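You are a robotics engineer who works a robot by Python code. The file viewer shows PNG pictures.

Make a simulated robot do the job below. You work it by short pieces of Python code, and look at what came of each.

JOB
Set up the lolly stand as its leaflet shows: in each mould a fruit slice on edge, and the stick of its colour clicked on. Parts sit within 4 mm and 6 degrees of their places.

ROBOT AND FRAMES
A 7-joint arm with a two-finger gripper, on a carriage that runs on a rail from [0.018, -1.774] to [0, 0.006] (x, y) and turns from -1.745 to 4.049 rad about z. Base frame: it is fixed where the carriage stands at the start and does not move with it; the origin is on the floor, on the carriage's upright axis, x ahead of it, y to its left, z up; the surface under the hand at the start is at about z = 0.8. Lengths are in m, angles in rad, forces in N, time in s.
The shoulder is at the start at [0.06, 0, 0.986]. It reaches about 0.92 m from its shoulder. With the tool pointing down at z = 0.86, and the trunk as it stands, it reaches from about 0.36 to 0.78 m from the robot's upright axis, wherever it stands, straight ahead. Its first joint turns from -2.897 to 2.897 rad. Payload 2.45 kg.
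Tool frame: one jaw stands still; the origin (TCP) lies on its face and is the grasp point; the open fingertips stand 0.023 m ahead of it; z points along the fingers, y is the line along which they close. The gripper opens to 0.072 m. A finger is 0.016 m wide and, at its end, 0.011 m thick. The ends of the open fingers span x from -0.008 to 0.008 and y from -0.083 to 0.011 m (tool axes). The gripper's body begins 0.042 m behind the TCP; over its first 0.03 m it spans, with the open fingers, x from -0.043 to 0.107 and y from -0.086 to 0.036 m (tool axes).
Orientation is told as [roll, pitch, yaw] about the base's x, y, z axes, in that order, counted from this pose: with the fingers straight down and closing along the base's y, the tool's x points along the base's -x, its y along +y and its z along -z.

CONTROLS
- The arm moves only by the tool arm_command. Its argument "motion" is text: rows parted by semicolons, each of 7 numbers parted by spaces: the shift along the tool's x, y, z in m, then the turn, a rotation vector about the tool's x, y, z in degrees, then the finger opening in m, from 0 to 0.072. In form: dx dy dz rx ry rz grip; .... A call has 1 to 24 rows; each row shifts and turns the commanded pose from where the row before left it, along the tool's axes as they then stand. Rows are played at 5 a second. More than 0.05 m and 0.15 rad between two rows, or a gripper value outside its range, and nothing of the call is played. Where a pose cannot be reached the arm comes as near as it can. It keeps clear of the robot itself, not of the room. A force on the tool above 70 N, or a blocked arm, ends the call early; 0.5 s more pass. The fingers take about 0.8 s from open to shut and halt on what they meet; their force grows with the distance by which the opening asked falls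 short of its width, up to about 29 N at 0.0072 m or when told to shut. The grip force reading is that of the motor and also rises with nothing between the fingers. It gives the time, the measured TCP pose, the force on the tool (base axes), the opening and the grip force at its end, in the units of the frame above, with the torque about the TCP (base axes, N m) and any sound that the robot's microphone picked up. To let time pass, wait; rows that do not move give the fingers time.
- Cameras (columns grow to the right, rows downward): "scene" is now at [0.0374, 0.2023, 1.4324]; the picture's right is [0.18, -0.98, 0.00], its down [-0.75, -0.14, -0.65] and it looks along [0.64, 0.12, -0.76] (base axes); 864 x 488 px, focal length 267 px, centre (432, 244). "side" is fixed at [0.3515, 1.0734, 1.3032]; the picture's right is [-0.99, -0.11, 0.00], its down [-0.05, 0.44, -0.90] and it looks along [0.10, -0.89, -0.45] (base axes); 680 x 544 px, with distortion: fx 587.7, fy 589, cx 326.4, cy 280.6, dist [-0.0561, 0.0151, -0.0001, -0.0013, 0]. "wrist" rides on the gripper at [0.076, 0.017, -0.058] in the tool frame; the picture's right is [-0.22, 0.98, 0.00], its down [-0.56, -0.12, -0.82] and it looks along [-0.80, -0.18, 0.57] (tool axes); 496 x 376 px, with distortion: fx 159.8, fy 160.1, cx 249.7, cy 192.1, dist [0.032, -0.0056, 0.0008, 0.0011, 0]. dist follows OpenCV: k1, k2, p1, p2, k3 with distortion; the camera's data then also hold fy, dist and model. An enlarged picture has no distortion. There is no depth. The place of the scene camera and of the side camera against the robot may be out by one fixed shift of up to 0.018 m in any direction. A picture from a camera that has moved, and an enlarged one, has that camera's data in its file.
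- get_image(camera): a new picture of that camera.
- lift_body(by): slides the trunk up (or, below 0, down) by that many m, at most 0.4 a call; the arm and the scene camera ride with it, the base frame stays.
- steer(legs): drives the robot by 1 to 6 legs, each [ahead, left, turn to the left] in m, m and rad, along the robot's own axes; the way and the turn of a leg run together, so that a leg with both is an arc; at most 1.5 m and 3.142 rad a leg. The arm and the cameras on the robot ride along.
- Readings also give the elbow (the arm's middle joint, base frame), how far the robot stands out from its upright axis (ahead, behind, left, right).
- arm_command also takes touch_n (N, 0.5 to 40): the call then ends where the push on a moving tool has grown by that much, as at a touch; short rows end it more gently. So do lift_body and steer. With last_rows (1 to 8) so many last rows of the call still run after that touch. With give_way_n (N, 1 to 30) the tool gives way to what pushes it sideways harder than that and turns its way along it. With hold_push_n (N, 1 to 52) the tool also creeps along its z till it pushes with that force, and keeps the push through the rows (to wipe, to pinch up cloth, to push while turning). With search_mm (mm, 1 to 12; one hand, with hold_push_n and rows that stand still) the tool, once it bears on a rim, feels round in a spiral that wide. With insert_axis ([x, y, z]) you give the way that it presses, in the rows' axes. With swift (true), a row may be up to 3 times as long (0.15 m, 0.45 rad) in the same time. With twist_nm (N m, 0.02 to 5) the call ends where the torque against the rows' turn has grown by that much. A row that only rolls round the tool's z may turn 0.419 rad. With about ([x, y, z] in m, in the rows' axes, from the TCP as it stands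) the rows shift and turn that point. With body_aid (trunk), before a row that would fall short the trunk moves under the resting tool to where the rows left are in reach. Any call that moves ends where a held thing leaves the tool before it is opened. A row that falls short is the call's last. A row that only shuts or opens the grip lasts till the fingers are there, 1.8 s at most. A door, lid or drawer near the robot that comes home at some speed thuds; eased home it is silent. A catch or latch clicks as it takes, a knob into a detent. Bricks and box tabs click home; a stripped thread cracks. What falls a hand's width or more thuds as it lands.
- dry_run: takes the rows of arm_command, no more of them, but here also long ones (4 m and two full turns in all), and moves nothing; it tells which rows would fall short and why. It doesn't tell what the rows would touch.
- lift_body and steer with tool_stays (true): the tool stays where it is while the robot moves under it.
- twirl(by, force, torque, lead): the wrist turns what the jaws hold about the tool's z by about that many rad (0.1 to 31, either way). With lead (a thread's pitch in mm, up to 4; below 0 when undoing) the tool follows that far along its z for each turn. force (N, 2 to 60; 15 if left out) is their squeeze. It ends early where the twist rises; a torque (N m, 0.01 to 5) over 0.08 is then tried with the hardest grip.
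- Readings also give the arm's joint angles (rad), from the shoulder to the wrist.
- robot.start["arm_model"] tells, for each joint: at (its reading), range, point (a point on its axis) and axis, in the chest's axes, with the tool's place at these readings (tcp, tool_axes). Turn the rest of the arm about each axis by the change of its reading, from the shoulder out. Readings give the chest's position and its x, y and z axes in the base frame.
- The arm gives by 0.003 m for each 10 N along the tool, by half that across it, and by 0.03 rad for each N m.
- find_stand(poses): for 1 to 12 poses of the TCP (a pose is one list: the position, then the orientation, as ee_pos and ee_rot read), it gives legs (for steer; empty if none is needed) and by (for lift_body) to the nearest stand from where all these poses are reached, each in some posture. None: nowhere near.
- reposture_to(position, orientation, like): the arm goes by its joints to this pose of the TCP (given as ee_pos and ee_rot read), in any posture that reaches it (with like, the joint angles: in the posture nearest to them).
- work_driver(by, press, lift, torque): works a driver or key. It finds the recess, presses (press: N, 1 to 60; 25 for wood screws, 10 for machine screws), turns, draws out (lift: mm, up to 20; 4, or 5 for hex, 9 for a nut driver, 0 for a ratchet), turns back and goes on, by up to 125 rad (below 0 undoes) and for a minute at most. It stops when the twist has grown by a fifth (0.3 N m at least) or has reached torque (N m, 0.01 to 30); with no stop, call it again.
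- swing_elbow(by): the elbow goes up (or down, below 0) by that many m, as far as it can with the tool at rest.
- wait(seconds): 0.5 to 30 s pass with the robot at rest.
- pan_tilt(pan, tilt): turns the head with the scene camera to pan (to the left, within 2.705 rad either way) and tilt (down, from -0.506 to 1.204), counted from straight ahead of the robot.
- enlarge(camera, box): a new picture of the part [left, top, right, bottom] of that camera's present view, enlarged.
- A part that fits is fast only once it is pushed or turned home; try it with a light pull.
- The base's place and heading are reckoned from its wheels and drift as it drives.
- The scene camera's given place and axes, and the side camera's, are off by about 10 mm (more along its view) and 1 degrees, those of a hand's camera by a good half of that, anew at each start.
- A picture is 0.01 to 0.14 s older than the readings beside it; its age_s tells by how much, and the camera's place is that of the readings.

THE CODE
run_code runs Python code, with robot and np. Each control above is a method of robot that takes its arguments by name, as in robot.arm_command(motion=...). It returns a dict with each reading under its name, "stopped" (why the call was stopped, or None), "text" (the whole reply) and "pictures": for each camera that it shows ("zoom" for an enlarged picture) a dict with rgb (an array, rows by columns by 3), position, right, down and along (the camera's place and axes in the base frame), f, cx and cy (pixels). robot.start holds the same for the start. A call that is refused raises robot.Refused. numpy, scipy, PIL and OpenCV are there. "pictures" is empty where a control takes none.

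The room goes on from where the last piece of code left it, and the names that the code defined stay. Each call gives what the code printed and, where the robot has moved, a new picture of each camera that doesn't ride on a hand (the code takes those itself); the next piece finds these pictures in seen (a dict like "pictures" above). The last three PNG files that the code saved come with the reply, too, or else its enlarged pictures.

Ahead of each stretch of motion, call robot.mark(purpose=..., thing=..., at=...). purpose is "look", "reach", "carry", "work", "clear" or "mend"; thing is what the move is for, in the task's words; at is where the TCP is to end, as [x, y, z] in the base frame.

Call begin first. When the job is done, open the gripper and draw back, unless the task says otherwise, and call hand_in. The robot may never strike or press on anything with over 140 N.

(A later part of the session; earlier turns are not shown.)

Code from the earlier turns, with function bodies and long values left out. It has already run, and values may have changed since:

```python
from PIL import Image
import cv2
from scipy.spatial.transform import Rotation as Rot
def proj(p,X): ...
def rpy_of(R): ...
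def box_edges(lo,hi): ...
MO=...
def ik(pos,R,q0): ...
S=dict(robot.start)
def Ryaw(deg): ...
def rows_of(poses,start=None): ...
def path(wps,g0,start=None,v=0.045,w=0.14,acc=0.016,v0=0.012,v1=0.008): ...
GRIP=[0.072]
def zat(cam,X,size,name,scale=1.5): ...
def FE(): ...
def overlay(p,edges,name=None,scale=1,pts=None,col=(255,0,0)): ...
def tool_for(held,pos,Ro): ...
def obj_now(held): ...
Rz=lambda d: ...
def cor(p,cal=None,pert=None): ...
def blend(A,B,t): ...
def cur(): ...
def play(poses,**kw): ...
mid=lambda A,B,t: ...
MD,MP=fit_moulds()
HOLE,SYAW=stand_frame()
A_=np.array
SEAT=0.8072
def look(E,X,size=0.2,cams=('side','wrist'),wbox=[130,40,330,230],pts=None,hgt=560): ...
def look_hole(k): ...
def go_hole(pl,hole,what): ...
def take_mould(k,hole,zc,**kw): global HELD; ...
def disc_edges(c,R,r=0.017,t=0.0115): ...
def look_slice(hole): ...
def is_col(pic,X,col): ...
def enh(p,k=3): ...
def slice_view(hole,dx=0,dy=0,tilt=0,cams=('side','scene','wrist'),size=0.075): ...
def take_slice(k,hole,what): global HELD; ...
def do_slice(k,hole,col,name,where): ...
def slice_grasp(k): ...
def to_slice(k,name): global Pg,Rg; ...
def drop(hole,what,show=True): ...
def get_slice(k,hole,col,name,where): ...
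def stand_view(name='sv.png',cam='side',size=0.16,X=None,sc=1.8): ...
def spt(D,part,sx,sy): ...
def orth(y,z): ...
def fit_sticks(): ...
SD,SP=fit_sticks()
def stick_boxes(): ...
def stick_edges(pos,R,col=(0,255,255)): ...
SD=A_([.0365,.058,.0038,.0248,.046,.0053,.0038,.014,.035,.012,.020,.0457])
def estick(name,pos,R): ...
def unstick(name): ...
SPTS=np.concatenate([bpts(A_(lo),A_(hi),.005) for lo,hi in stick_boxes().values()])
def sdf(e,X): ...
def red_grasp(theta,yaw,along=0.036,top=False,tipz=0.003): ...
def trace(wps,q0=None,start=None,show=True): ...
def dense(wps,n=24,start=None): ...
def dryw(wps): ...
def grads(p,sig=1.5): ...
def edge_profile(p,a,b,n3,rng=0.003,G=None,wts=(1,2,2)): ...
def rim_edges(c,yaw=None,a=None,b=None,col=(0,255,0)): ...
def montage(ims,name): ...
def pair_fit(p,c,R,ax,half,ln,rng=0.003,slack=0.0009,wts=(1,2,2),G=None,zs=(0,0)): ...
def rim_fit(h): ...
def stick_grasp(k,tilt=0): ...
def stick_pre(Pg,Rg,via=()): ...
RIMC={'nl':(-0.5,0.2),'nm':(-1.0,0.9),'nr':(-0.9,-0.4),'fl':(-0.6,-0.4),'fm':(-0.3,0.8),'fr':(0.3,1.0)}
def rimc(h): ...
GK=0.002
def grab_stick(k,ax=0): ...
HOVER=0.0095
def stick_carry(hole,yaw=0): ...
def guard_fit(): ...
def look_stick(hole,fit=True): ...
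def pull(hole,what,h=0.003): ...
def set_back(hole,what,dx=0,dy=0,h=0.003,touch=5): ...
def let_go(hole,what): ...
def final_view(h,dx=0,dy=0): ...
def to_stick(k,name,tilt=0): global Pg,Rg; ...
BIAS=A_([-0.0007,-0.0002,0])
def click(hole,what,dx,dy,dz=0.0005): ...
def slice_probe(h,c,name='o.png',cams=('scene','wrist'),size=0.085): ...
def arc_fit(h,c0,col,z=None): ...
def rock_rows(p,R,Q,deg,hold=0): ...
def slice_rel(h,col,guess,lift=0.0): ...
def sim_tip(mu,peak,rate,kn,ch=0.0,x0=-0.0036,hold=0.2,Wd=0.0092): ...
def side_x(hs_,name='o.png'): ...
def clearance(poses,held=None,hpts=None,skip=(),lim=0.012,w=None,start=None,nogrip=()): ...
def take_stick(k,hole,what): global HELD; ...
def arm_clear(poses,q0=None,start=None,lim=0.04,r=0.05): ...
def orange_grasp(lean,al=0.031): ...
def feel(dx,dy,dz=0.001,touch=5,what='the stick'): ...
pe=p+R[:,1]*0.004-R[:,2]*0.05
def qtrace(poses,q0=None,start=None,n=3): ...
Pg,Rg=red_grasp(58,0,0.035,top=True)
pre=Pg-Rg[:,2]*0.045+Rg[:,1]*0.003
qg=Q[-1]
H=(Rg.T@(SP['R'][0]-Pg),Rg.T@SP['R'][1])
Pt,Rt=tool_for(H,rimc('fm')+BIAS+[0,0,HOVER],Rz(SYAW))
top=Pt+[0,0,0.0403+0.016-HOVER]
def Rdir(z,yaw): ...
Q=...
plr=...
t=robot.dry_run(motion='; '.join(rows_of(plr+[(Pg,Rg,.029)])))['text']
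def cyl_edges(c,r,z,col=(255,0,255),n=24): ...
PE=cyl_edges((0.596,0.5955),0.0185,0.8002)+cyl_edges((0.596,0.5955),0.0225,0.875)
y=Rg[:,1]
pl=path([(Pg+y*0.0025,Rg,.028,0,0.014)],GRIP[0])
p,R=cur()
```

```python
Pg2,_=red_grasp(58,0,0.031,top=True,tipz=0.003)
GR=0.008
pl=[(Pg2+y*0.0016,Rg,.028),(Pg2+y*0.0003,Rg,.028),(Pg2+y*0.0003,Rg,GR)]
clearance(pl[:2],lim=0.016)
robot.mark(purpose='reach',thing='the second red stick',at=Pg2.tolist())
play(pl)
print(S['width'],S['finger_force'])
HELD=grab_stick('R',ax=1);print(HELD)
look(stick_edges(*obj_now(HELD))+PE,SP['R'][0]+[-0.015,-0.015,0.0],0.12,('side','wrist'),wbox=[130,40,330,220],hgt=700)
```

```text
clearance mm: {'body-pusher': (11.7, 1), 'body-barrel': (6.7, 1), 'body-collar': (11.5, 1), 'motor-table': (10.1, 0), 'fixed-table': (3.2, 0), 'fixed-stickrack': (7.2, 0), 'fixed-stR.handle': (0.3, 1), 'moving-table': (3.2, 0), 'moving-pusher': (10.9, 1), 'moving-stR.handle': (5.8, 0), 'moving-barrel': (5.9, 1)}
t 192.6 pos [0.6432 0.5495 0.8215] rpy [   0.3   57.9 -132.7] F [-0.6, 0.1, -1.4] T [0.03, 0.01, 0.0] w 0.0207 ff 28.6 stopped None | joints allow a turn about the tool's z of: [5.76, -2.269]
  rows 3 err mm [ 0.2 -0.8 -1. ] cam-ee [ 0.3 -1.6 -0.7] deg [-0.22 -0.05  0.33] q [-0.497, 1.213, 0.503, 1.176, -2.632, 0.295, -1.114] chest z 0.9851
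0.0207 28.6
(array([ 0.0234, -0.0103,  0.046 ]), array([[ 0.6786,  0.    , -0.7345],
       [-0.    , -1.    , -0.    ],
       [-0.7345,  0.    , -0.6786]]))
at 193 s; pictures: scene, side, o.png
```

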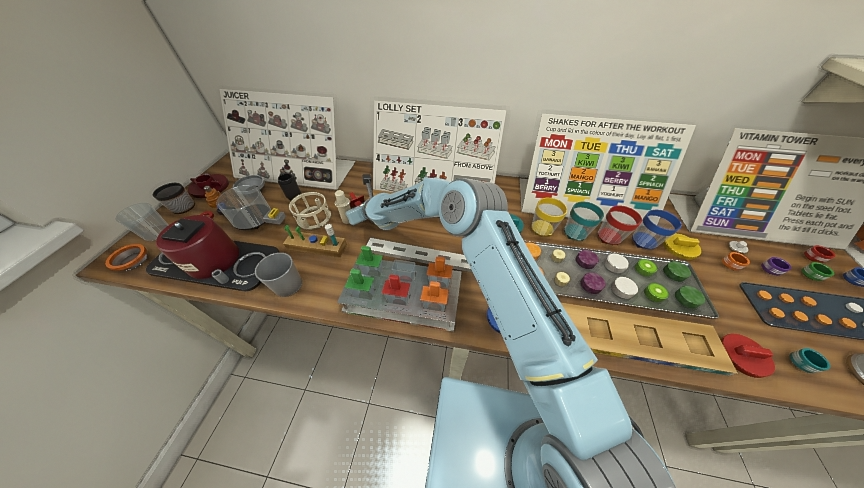

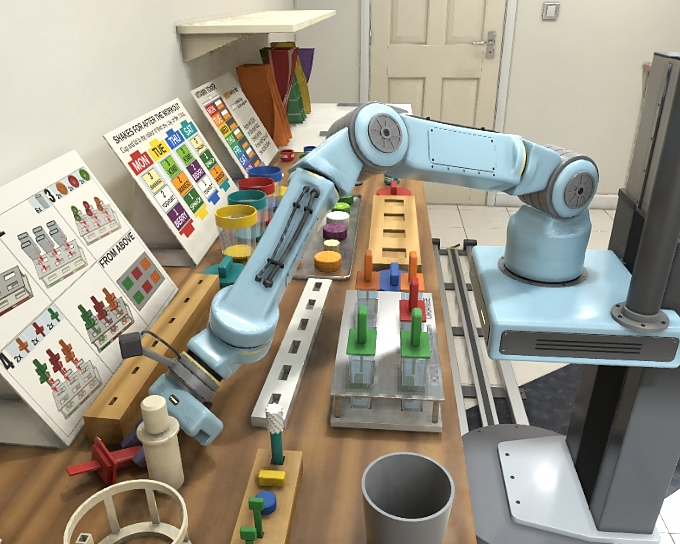

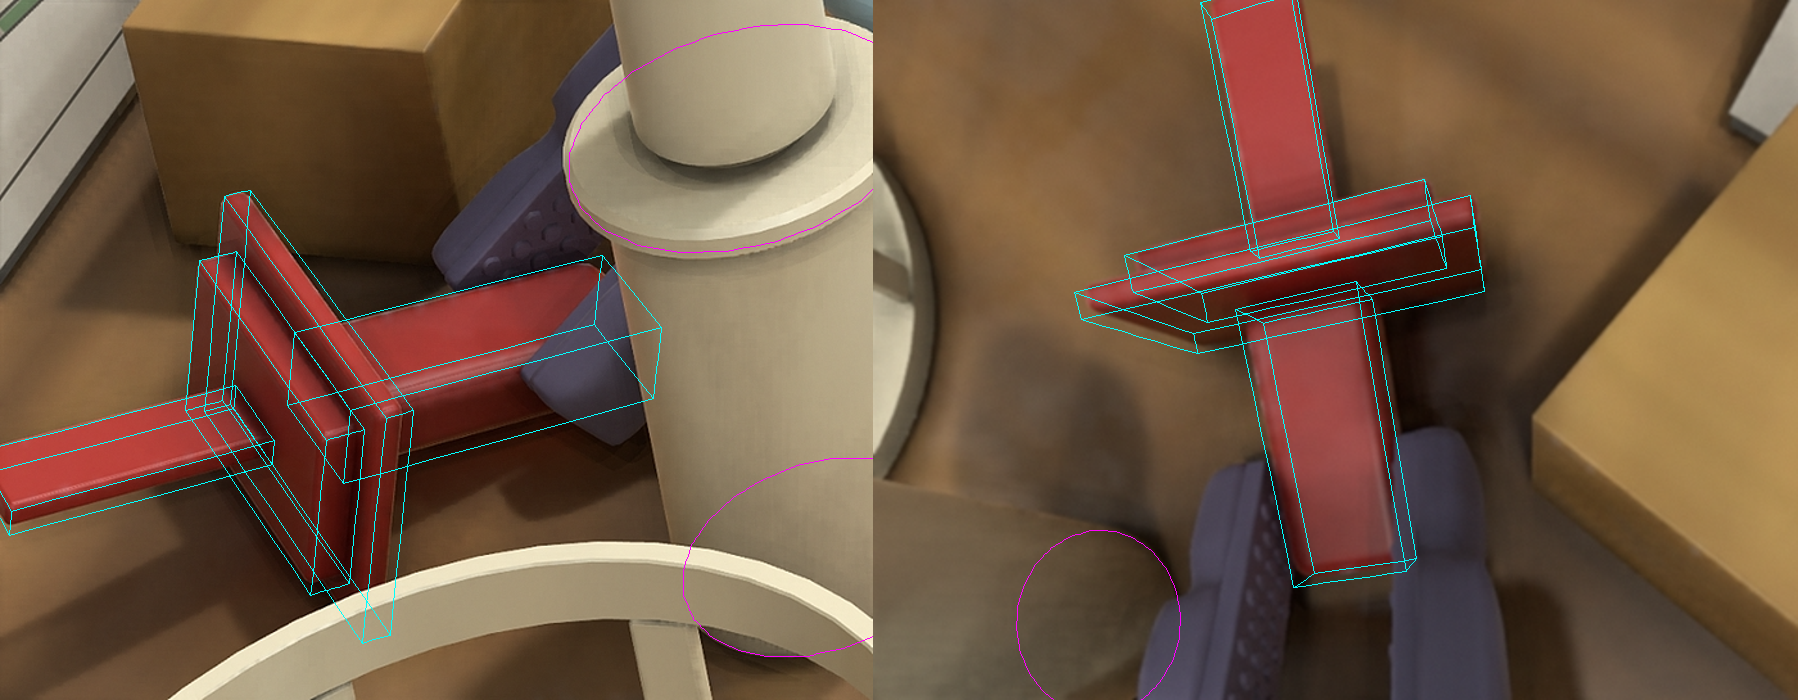

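```python
GK=GR
p,R=cur();f=R[:,2].copy();f[2]=0;f/=np.linalg.norm(f);y=R[:,1];U=A_([0,0,1.])
Pt,Rt=tool_for(HELD,rimc('fm')+BIAS+[0,0,HOVER],Rz(SYAW));top=Pt+[0,0,0.0403+0.014-HOVER];print(Pt,np.degrees(rpy_of(Rt)),BIAS)
res={}
for nm,zz,yw,vp in(('a',[0.2,0.62,-0.75],210,[0.54,0.44,1.0]),('b',[0.1,0.55,-0.83],205,[0.53,0.43,1.0]),('c',[0.0,0.3,-0.95],205,[0.52,0.42,1.0])):
    Rv=Rdir(zz,yw)
    plc=path([(p-f*0.008+U*0.016+y*0.002,R,GK,0.008,0.02),(p-f*0.03+U*0.085+y*0.022,R,GK,0.03),(A_(vp),Rv,GK,0.05),(top+[0,0,0.012],Rt,GK,0.01),(top,Rt,GK)],GK)
    Q,E=qtrace(plc);print(nm,len(plc),'err',round(E,1),'maxjump',np.abs(np.diff(Q,axis=0)).max(0).round(2),'min j5',Q[:,4].min().round(2),'end',Q[-1].round(2))
    clearance(plc,HELD,SPTS,w=.0207,lim=0.02);arm_clear(plc)
    print(robot.dry_run(motion='; '.join(rows_of(plc+[(Pt,Rt,GK),(Pt-[0,0,.012],Rt,GK)])))['text']);res[nm]=plc
```

```text
[0.4043 0.3348 0.9514] [  -0.      -47.2665 -179.4136] [-0.0007 -0.0002  0.    ]
a 19 err 0.0 maxjump [0.06 0.11 0.13 0.08 0.19 0.2  0.23] min j5 -2.64 end [-0.6   0.71  0.02  1.46 -2.01 -2.09  1.21]
  clearance mm: {'body-pusher': (14.7, 0), 'body-barrel': (9.7, 0), 'body-collar': (8.4, 0), 'motor-table': (15.1, 0), 'fixed-table': (8.1, 0), 'fixed-stickrack': (4.1, 1), 'moving-table': (8.1, 0), 'moving-pusher': (19.3, 0), 'moving-barrel': (14.3, 0), 'held-table': (3.7, 0), 'held-stickrack': (12.5, 1), 'held-fm': (14.3, 18)}
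  arm mm: {} ik err 0.0 jump 0.23 q end [-0.58  0.71  0.05  1.46 -2.03 -2.08  1.22]
every row is in reach
b 19 err 0.0 maxjump [0.1  0.1  0.19 0.08 0.21 0.22 0.22] min j5 -2.64 end [-0.63  0.71 -0.03  1.46 -1.98 -2.1   1.2 ]
  clearance mm: {'body-pusher': (14.6, 0), 'body-barrel': (9.6, 0), 'body-collar': (8.4, 0), 'motor-table': (15.0, 0), 'fixed-table': (8.1, 0), 'fixed-stickrack': (4.1, 1), 'moving-table': (8.0, 0), 'moving-pusher': (19.3, 0), 'moving-barrel': (14.3, 0), 'held-table': (3.7, 0), 'held-stickrack': (12.6, 1), 'held-fm': (14.3, 18)}
  arm mm: {} ik err 0.0 jump 0.22 q end [-0.6   0.71  0.01  1.46 -2.   -2.09  1.21]
every row is in reach
c 19 err 0.0 maxjump [0.18 0.11 0.31 0.07 0.24 0.26 0.27] min j5 -2.64 end [-0.72  0.71 -0.17  1.46 -1.89 -2.15  1.16]
  clearance mm: {'body-pusher': (14.6, 0), 'body-barrel': (9.6, 0), 'body-collar': (8.3, 0), 'motor-table': (14.8, 0), 'fixed-table': (7.9, 0), 'fixed-stickrack': (4.3, 1), 'moving-table': (7.8, 0), 'moving-pusher': (19.2, 0), 'moving-barrel': (14.2, 0), 'held-table': (3.5, 0), 'held-stickrack': (12.5, 2), 'held-fm': (14.3, 18)}
  arm mm: {} ik err 0.0 jump 0.28 q end [-0.69  0.71 -0.12  1.46 -1.92 -2.13  1.18]
every row is in reach
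at 193 s; pictures: scene, side
```

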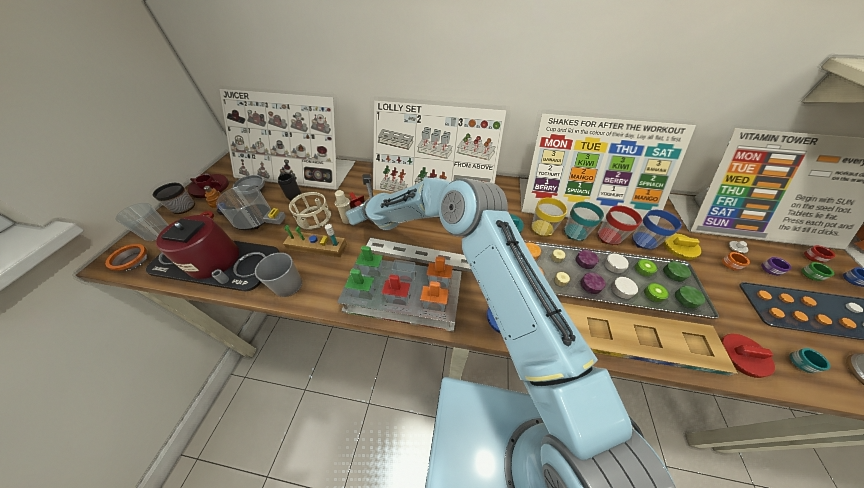

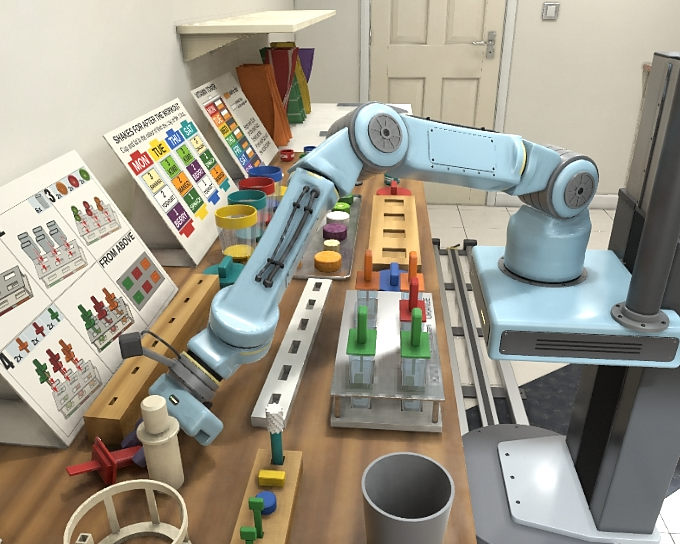

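```python
Rv=Rdir([0.18,0.6,-0.77],208)
plc=path([(p-f*0.016+U*0.04,R,GK,0.015,0.022),(p-f*0.034+U*0.095+y*0.018,R,GK,0.03),(A_([0.54,0.43,1.005]),Rv,GK,0.05),(top+[0,0,0.014],Rt,GK,0.012),(top,Rt,GK)],GK)
c=clearance(plc,HELD,SPTS,w=.0207,lim=0.03,nogrip=(('held','table'),))
assert c>0.0055 and len(plc)<=24
t=robot.dry_run(motion='; '.join(rows_of(plc)))['text'];assert 'every row is in reach' in t,t
robot.mark(purpose='carry',thing='the second red stick',at=(Pt-[0,0,HOVER]).tolist());play(plc)
o,Ro=obj_now(HELD);print((o-rimc('fm'))*1000)
look(stick_edges(o,Ro)+rim_edges(rimc('fm'),col=(255,0,255)),o-[0,0,0.01],0.15,('side','scene','wrist'),wbox=[130,20,330,230],hgt=640)
```

```text
clearance mm: {'body-stickrack': (29.1, 0), 'body-pusher': (14.4, 0), 'body-barrel': (9.4, 0), 'body-collar': (7.7, 0), 'motor-table': (15.5, 0), 'fixed-table': (8.5, 0), 'fixed-stickrack': (8.5, 1), 'moving-table': (8.5, 0), 'moving-pusher': (18.5, 0), 'moving-barrel': (13.5, 0), 'held-stickrack': (16.4, 2), 'held-barrel': (19.6, 2), 'moving-collar': (14.3, 2), 'held-pusher': (24.6, 2), 'held-collar': (15.6, 2), 'held-fm': (14.3, 19)}
t 197.1 pos [0.4037 0.336  0.9962] rpy [  -0.7  -47.1 -178.6] F [0.7, -0.5, -0.2] T [-0.01, 0.0, -0.01] w 0.0207 ff 28.7 stopped None | joints allow a turn about the tool's z of: [1.745, -5.061]
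  rows 20 err mm [-0.8  0.7 -0.2] cam-ee [-0.5 -1.  -0.5] deg [ 0.51 -0.14  0.24] q [-0.651, 0.709, -0.058, 1.454, -1.962, -2.105, 1.18] chest z 0.9851
[-1.0884  0.3319 54.2276]
at 197 s; pictures: scene, side
```

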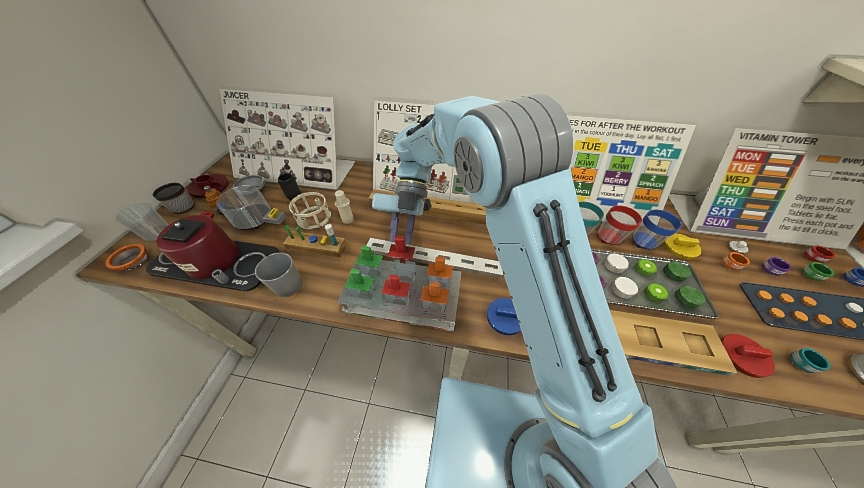

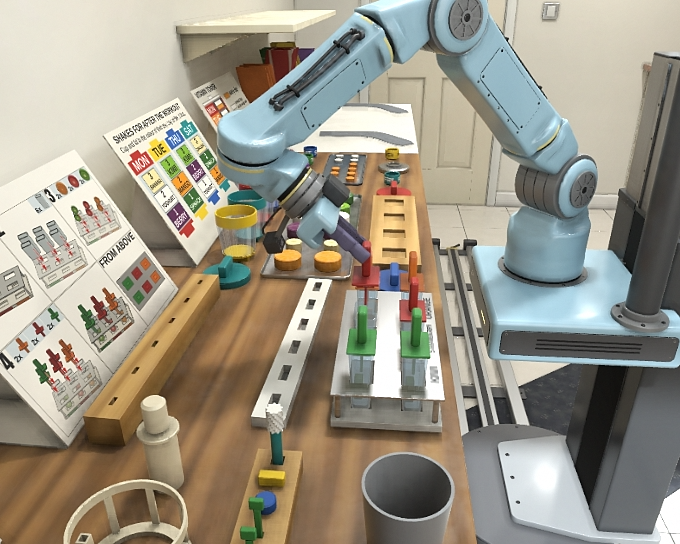

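```python
look(stick_edges(o,Ro)+rim_edges(rimc('fm'),col=(255,0,255)),o-[0,0,0.01],0.15,('side','scene'),hgt=660)
Image.open('o.png').save('o1.png')
look(stick_edges(o,Ro)+rim_edges(rimc('fm'),col=(255,0,255)),o-[0,0,0.01],0.15,('wrist',),wbox=[130,20,330,230],hgt=700)
```

```text
at 197 s; pictures: o1.png, o.png
```

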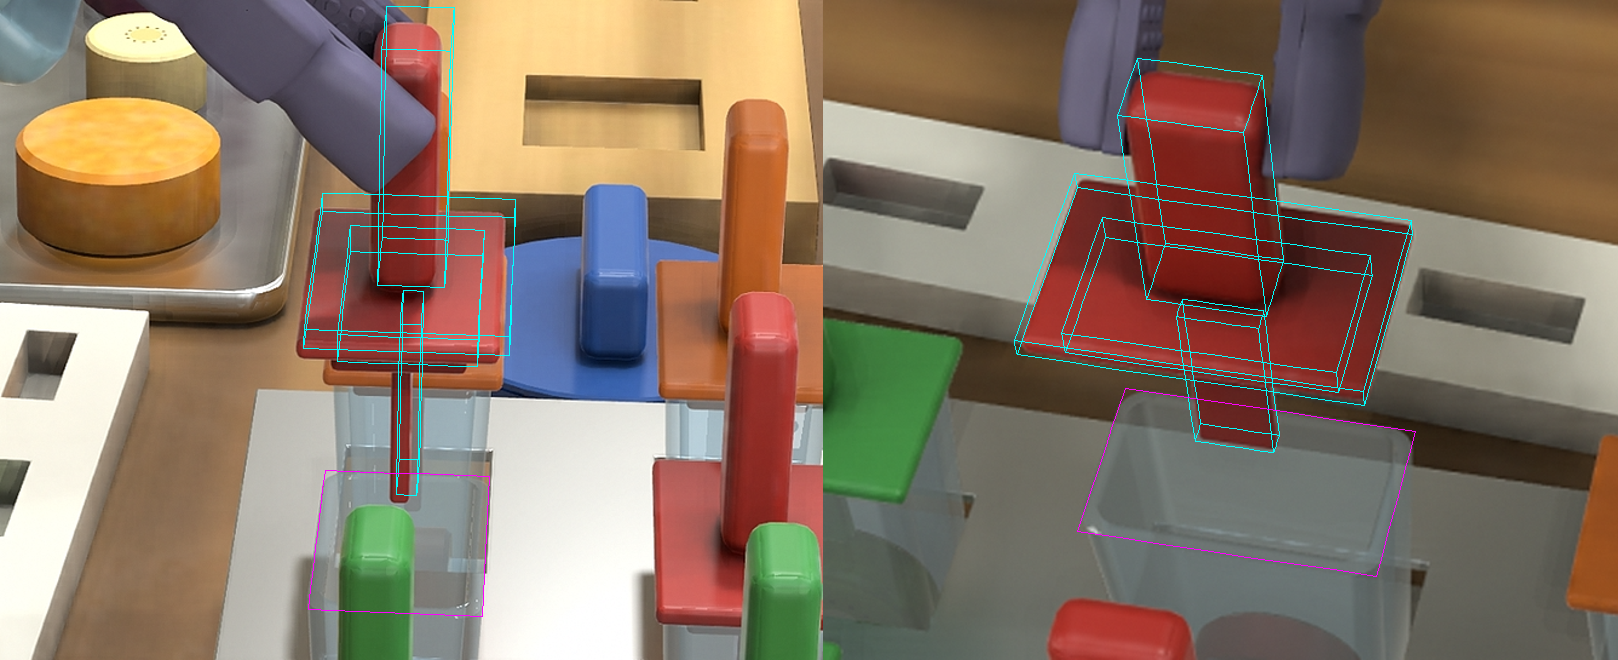

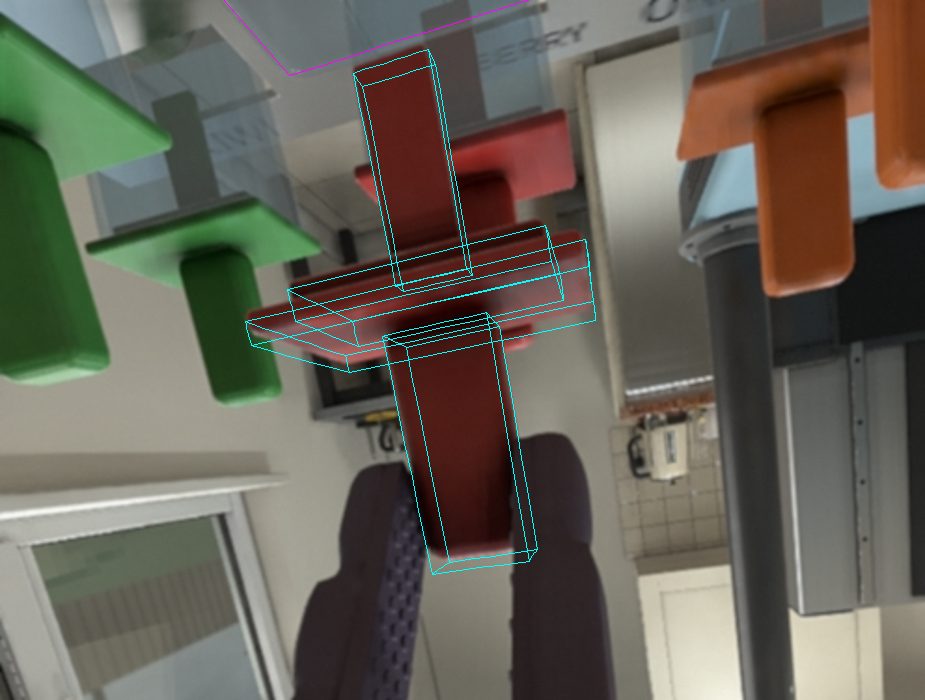

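```python
p,R=cur()
HELD=(HELD[0]+R.T@A_([0.0013,0,-0.0013]),HELD[1])
Pt,Rt=tool_for(HELD,rimc('fm')+[0,0,HOVER],Rz(SYAW))
pl=path([(Pt,Rt,GK,0,0.02)],GK)
clearance(pl+[(Pt-[0,0,.01],Rt,GK)],HELD,SPTS,w=.0207,lim=0.03,nogrip=(('held','fm'),('held','stand')));arm_clear(pl)
robot.mark(purpose='carry',thing='the second red stick',at=(Pt-[0,0,HOVER]).tolist());play(pl)
d=look_stick('fm')
Image.open('o.png').save('o1.png')
o,Ro=obj_now(HELD)
look([(o+Ro@a,o+Ro@b,(0,255,255)) for n in('guard','plug') for a,b in box_edges(*stick_boxes()[n])]+rim_edges(rimc('fm'),col=(255,0,255)),o,0.15,('wrist',),wbox=[170,50,300,160],hgt=700)
```

```text
clearance mm: {'held-onfl.guard': (28.8, 3), 'held-onfr.guard': (29.8, 3), 'fixed-fm': (28.0, 3), 'moving-fm': (28.0, 3)}
  arm mm: {} ik err 0.0 jump 0.04 q end [-0.67  0.76 -0.09  1.5  -2.02 -1.99  1.07]
t 198.2 pos [0.4021 0.335  0.9523] rpy [  -0.1  -47.4 -179.4] F [0.1, -0.4, 0.3] T [0.01, 0.03, 0.0] w 0.0207 ff 28.7 stopped None | joints allow a turn about the tool's z of: [1.92, -4.887]
  rows 3 err mm [-1.4 -0.4  0.1] cam-ee [ 0.3 -0.7  1. ] deg [ 0.11  0.12 -0.06] q [-0.667, 0.764, -0.086, 1.496, -2.012, -1.995, 1.072] chest z 0.9851
guard seen off model mm [ 0.6 -1.3  0.4  0.7]
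stick - rim mm [-0.1 -1.4  9.6] axes [ 0.1  0.1 -0. ]
at 198 s; pictures: scene, side, o1.png, o.png
```

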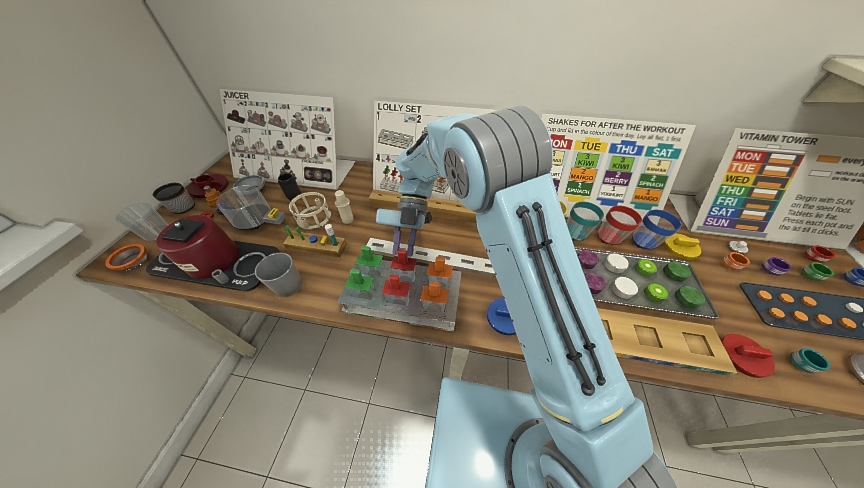

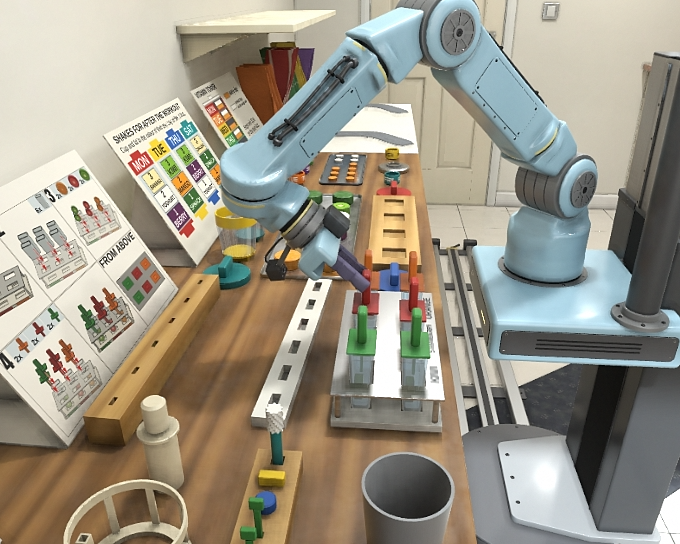

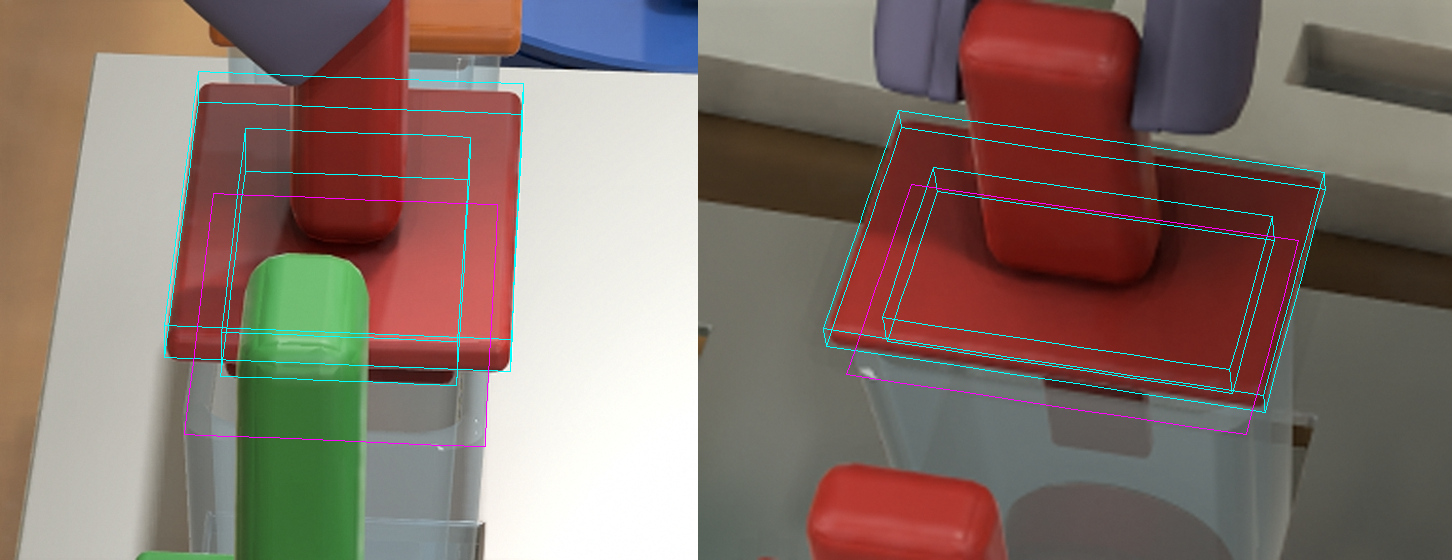

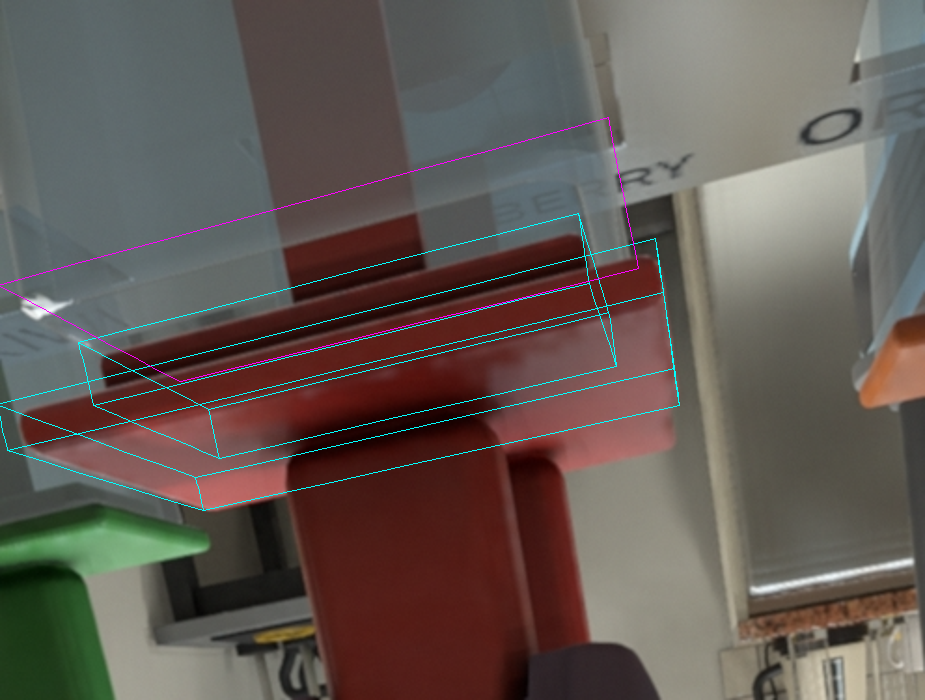

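```python
click('fm','the second red stick',0.0003,0.0011,0.0)
```

```text
t 200.0 pos [0.4033 0.3363 0.9452] rpy [  -0.2  -47.4 -179.3] F [0.4, -0.4, 0.6] T [0.03, 0.0, -0.02] w 0.0207 ff 29.0 stopped stopped in row 7: the force on the tool changed by as much as was asked; the commanded pose now lies on the row's line, as far along as the tool got | joints allow a turn about the tool's z of: [1.92, -4.712] heard: snap stopped in row 7: the force on the tool changed by as much as was asked; the commanded pose now lies on the row's line, as far along as the tool got
  rows 7 err mm [-0.4 -0.   4.9] cam-ee [-0.9 -0.8 -1.8] deg [0.06 0.07 0.01] q [-0.668, 0.778, -0.089, 1.494, -2.018, -1.977, 1.056] chest z 0.9851
guard above rim mm 1.2
t 200.6 pos [0.4031 0.336  0.9469] rpy [  -0.1  -47.4 -179.4] F [-0.5, 0.1, 0.2] T [-0.03, 0.02, -0.05] w 0.0207 ff 28.7 stopped None | joints allow a turn about the tool's z of: [1.92, -4.712]
  rows 2 err mm [ 0.6 -0.1 -0.1] cam-ee [ 0.7 -0.4  0.5] deg [-0.01 -0.   -0.06] q [-0.668, 0.775, -0.087, 1.494, -2.016, -1.983, 1.061] chest z 0.9851
at 201 s; pictures: scene, side, pull.png
```

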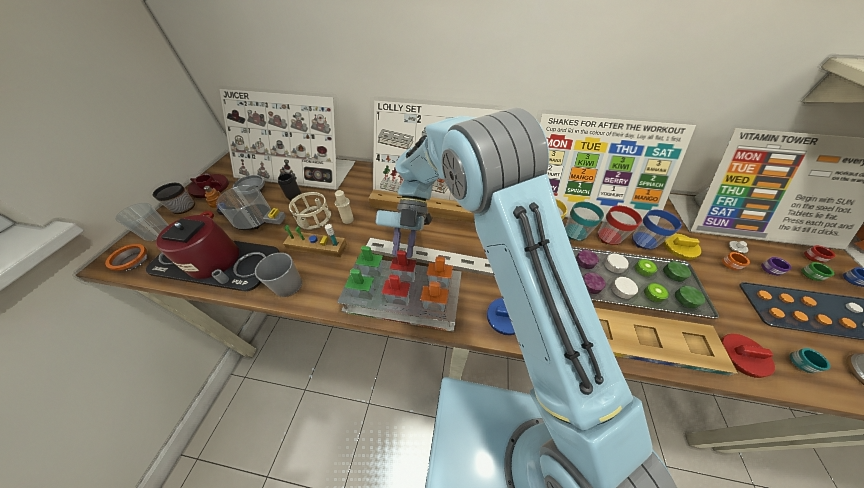

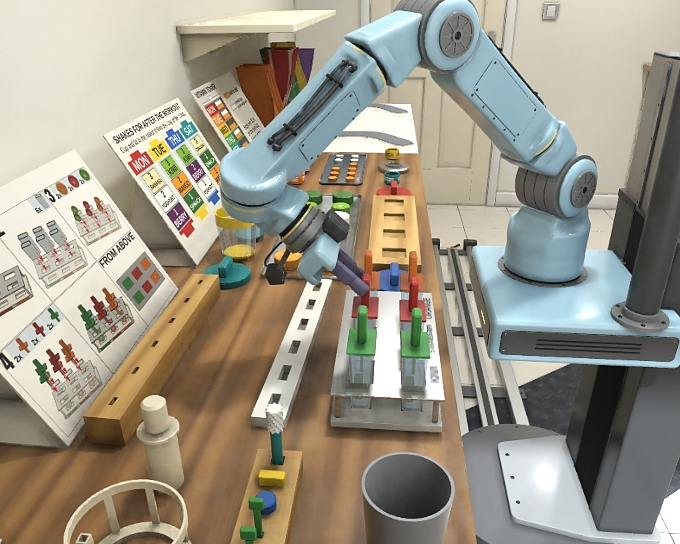

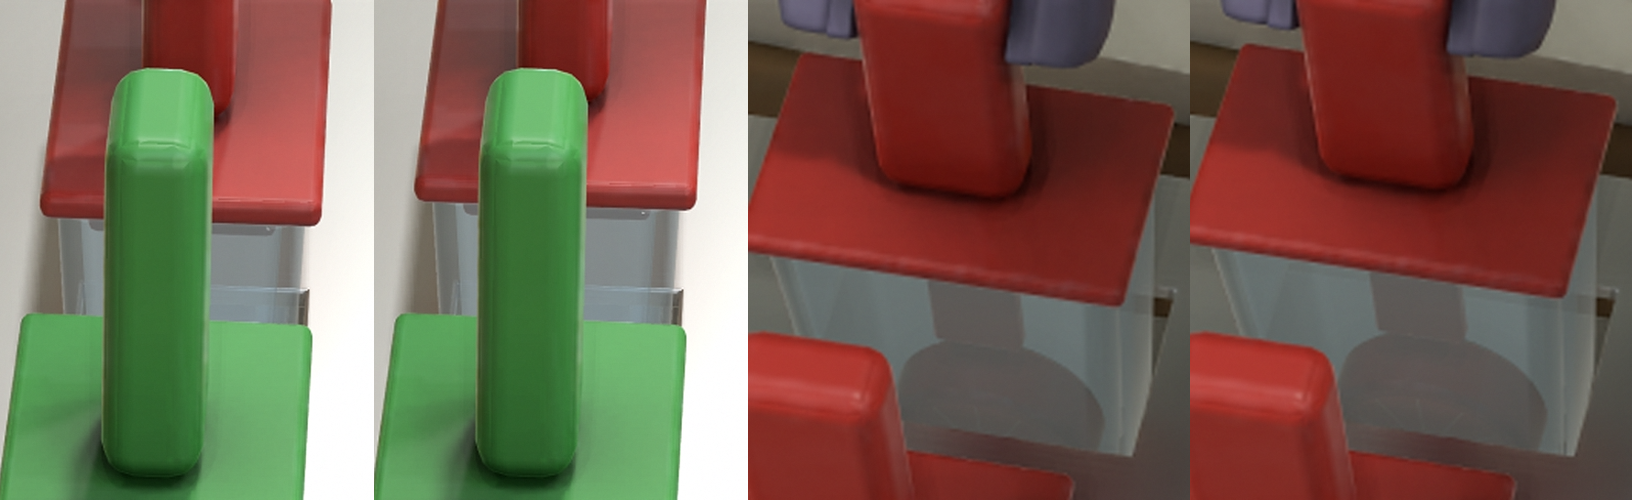

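```python
o,Ro=guard_fit();print('guard-hole',((o-HOLE['fm'])*1000).round(1))
c=A_([HOLE['fm'][0],HOLE['fm'][1],SEAT+0.0205+0.003])
E=[(a,b,(255,255,0)) for a,b in disc_edges(c,Rz(SYAW),t=0.011)]+[(o+Ro@a,o+Ro@b,(0,255,255)) for n in('guard','blade') for a,b in box_edges(*stick_boxes()[n])]
row=[]
for cam,sz in(('scene',0.14),('wrist',0.1)):
    p_=zat(cam,c+[0,0,.03],sz,'v_'+cam,0);im=overlay(cor(enh(p_,2)),E,None,640/p_['rgb'].shape[0]);row.append(im.crop((int(im.width*.15),0,int(im.width*.85),im.height)))
montage([row],'o.png')
```

```text
guard seen off model mm [ 1.1 -0.9  0.3  0.6]
guard-hole [ 0.   0.8 45.5]
at 201 s; pictures: o.png
```

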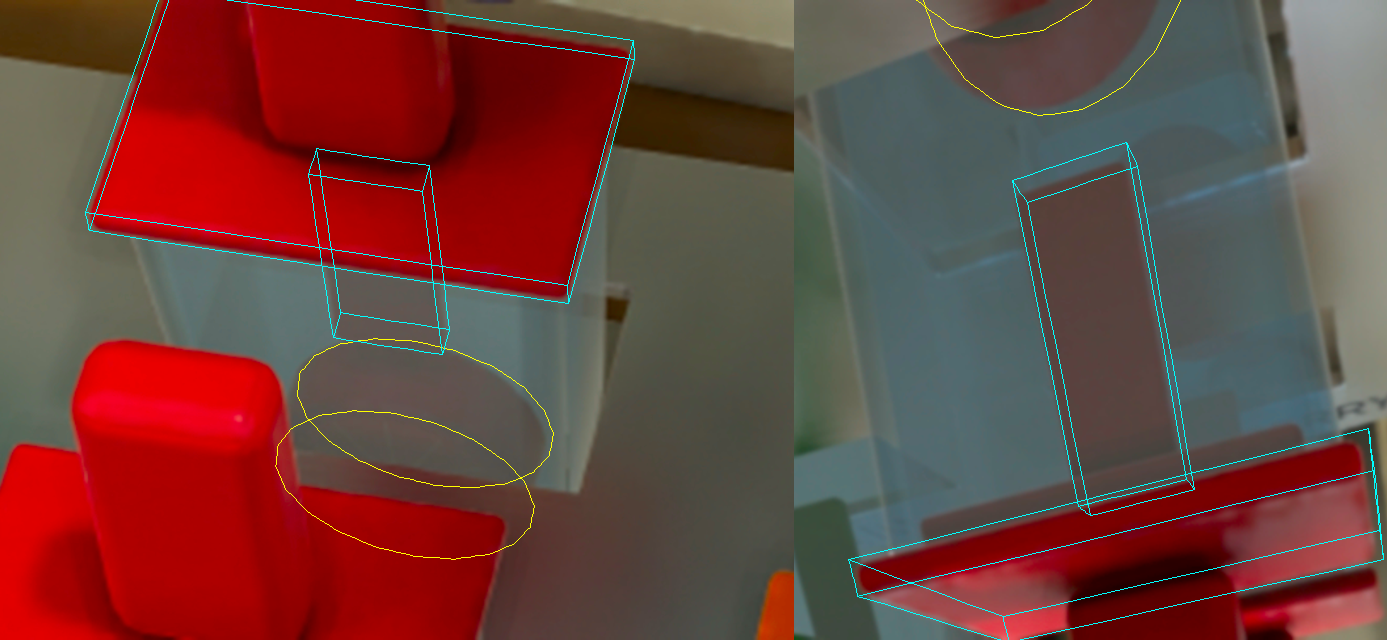

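```python
set_back('fm','the second red stick',0.0,-0.0004)
o,Ro=guard_fit();print('guard-hole',((o-HOLE['fm'])*1000).round(1))
row=[]
for h in('fl','nl'):
    X=A_([*HOLE[h][:2],SEAT+0.022]);p_=zat('side',X,0.075,'v_'+h,0)
    print(h,p_['rgb'].shape,p_['f'],'px/mm',np.linalg.norm(np.diff(proj(cor(p_),A_([X,X+[0.001,0,0]])),axis=0)))
    im=Image.fromarray(enh(p_,2)['rgb']);row.append(im.resize((int(im.width*760/im.height),760),Image.BICUBIC).crop((150,0,800,760)))
montage([row],'o.png')
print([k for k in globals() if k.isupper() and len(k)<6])
```

```text
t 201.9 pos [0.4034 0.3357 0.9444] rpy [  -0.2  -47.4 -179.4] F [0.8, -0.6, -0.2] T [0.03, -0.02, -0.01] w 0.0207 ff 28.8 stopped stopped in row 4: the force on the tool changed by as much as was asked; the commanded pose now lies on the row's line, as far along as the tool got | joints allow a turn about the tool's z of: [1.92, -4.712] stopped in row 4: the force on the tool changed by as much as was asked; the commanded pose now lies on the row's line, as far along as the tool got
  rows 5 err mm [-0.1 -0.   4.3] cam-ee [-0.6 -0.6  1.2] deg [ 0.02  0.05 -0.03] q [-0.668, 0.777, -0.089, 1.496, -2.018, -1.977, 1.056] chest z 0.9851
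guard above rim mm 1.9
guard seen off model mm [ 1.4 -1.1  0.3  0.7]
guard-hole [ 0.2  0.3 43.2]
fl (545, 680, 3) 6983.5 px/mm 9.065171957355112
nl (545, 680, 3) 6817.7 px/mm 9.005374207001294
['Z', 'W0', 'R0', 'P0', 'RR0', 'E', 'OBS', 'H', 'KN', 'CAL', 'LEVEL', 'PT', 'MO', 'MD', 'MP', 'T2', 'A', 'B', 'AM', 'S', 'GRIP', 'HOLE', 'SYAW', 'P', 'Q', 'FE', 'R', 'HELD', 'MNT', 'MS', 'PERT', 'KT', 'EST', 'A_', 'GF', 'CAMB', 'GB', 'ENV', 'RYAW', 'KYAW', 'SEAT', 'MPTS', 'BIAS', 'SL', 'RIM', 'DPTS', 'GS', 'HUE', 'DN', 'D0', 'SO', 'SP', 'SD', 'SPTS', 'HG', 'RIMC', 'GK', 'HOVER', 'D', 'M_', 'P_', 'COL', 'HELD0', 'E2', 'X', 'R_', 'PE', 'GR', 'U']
at 202 s; pictures: scene, side, o.png
```

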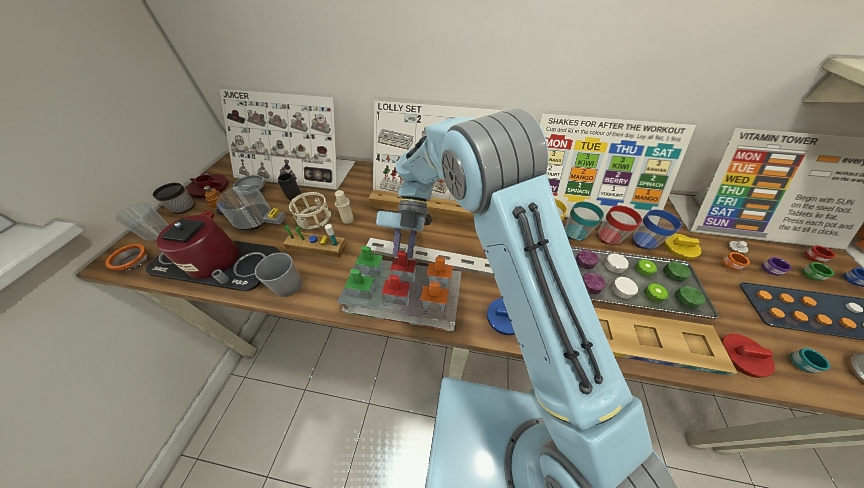

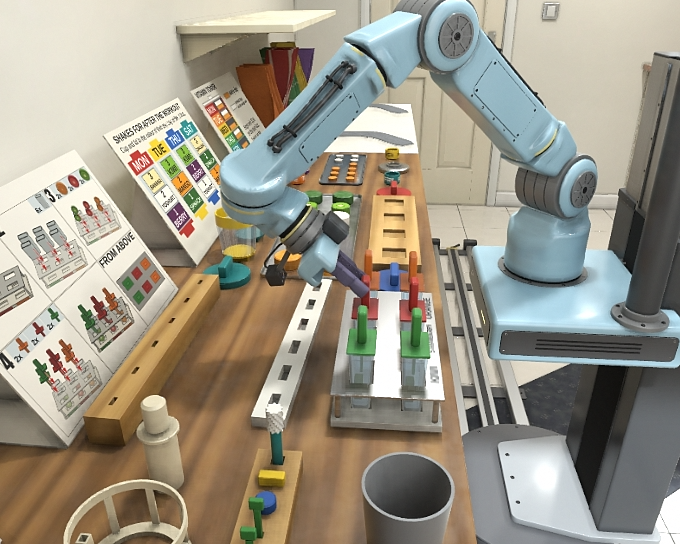

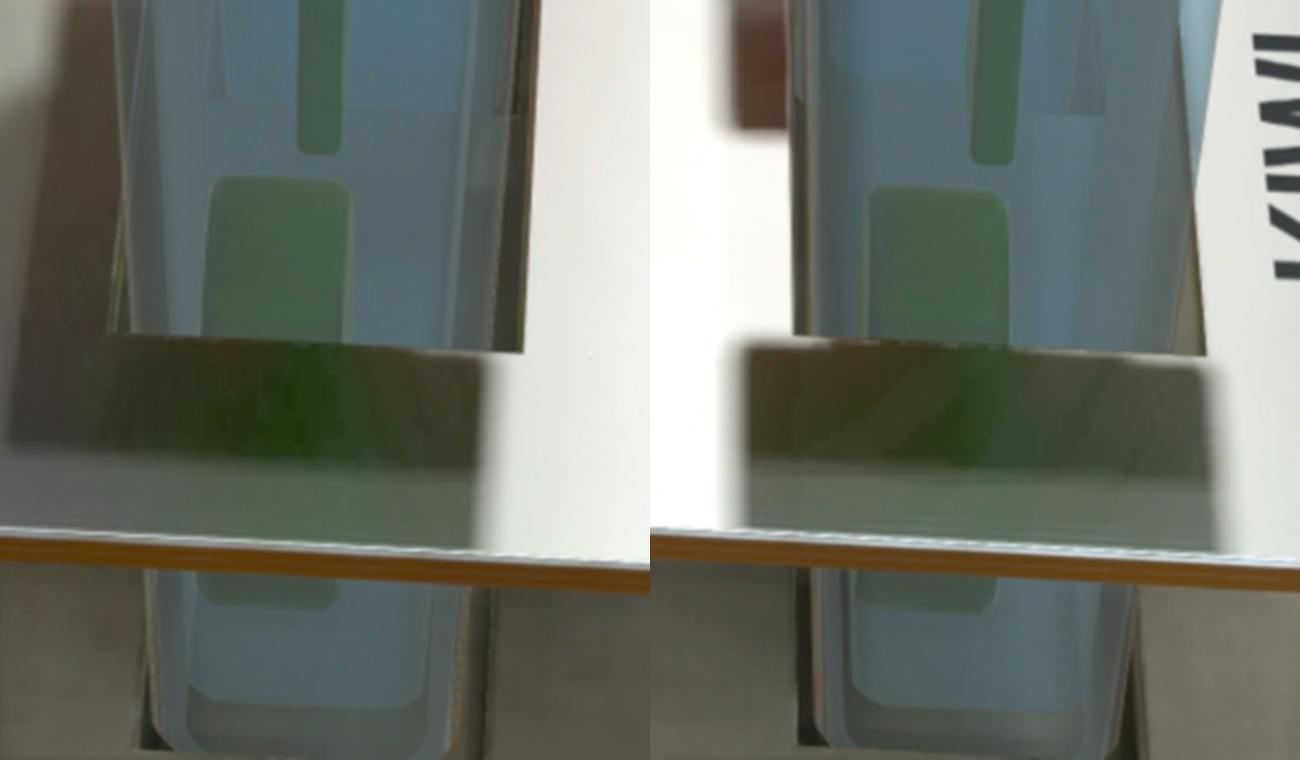

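```python
print('MD',MD);print('MO',MO if not hasattr(MO,'keys') else list(MO.keys()));print('SD',SD);print('HOLE',HOLE);print('RIMC',RIMC)
def rect(cam_pic,O,ux,uz,rx,rz,s=0.00005):
    c=cor(cam_pic);a=np.arange(rx[0],rx[1],s);b=np.arange(rz[1],rz[0],-s);G=O+a[None,:,None]*A_(ux)+b[:,None,None]*A_(uz)
    q=proj(c,G.reshape(-1,3)).reshape(len(b),len(a),2).astype(np.float32)
    return cv2.remap(cam_pic['rgb'],q[...,0]-0.5,q[...,1]-0.5,cv2.INTER_CUBIC),a,b
row=[]
for h in('fl','nl'):
    acc=None
    for k in range(4):
        p_=zat('side',A_([*HOLE[h][:2],SEAT+0.035]),0.10,'v_'+h,0)
        im,a,b=rect(p_,A_([HOLE[h][0],HOLE[h][1],SEAT]),Rz(SYAW)[:,0],[0,0,1],(-0.02,0.02),(-0.022,0.075),0.0001)
        acc=im.astype(float) if acc is None else acc+im
    im=(acc/4);im=np.clip((im-60)*2.2,0,255).astype(np.uint8);I=Image.fromarray(im).resize((800,970),Image.BICUBIC)
    from PIL import ImageDraw
    dr=ImageDraw.Draw(I)
    for x in range(-20,21,2): dr.line([(400+x*20,0),(400+x*20,14 if x%10 else 30)],fill=(255,0,0));dr.line([(400+x*20,955),(400+x*20,970)],fill=(255,0,0))
    row.append(I)
montage([row],'o.png')
```

```text
MD [0.0315 0.0534 0.023  0.0449 0.086 ]
MO [3, 4, 5, 6, 1, 2]
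SD [0.036  0.0578 0.0038 0.0248 0.046  0.0053 0.0038 0.014  0.035  0.012  0.02   0.0457]
HOLE {'fl': array([0.3866, 0.4323, 0.8521]), 'nl': array([0.3206, 0.4316, 0.8521]), 'fm': array([0.3875, 0.3444, 0.8521]), 'nm': array([0.3215, 0.3437, 0.8521]), 'fr': array([0.3884, 0.2565, 0.8521]), 'nr': array([0.3224, 0.2558, 0.8521])}
RIMC {'nl': (-0.5, 0.2), 'nm': (-1.0, 0.9), 'nr': (-0.9, -0.4), 'fl': (-1.0, -0.4), 'fm': (-0.5, 0.8), 'fr': (-0.8, 1.0)}
at 202 s; pictures: o.png
```

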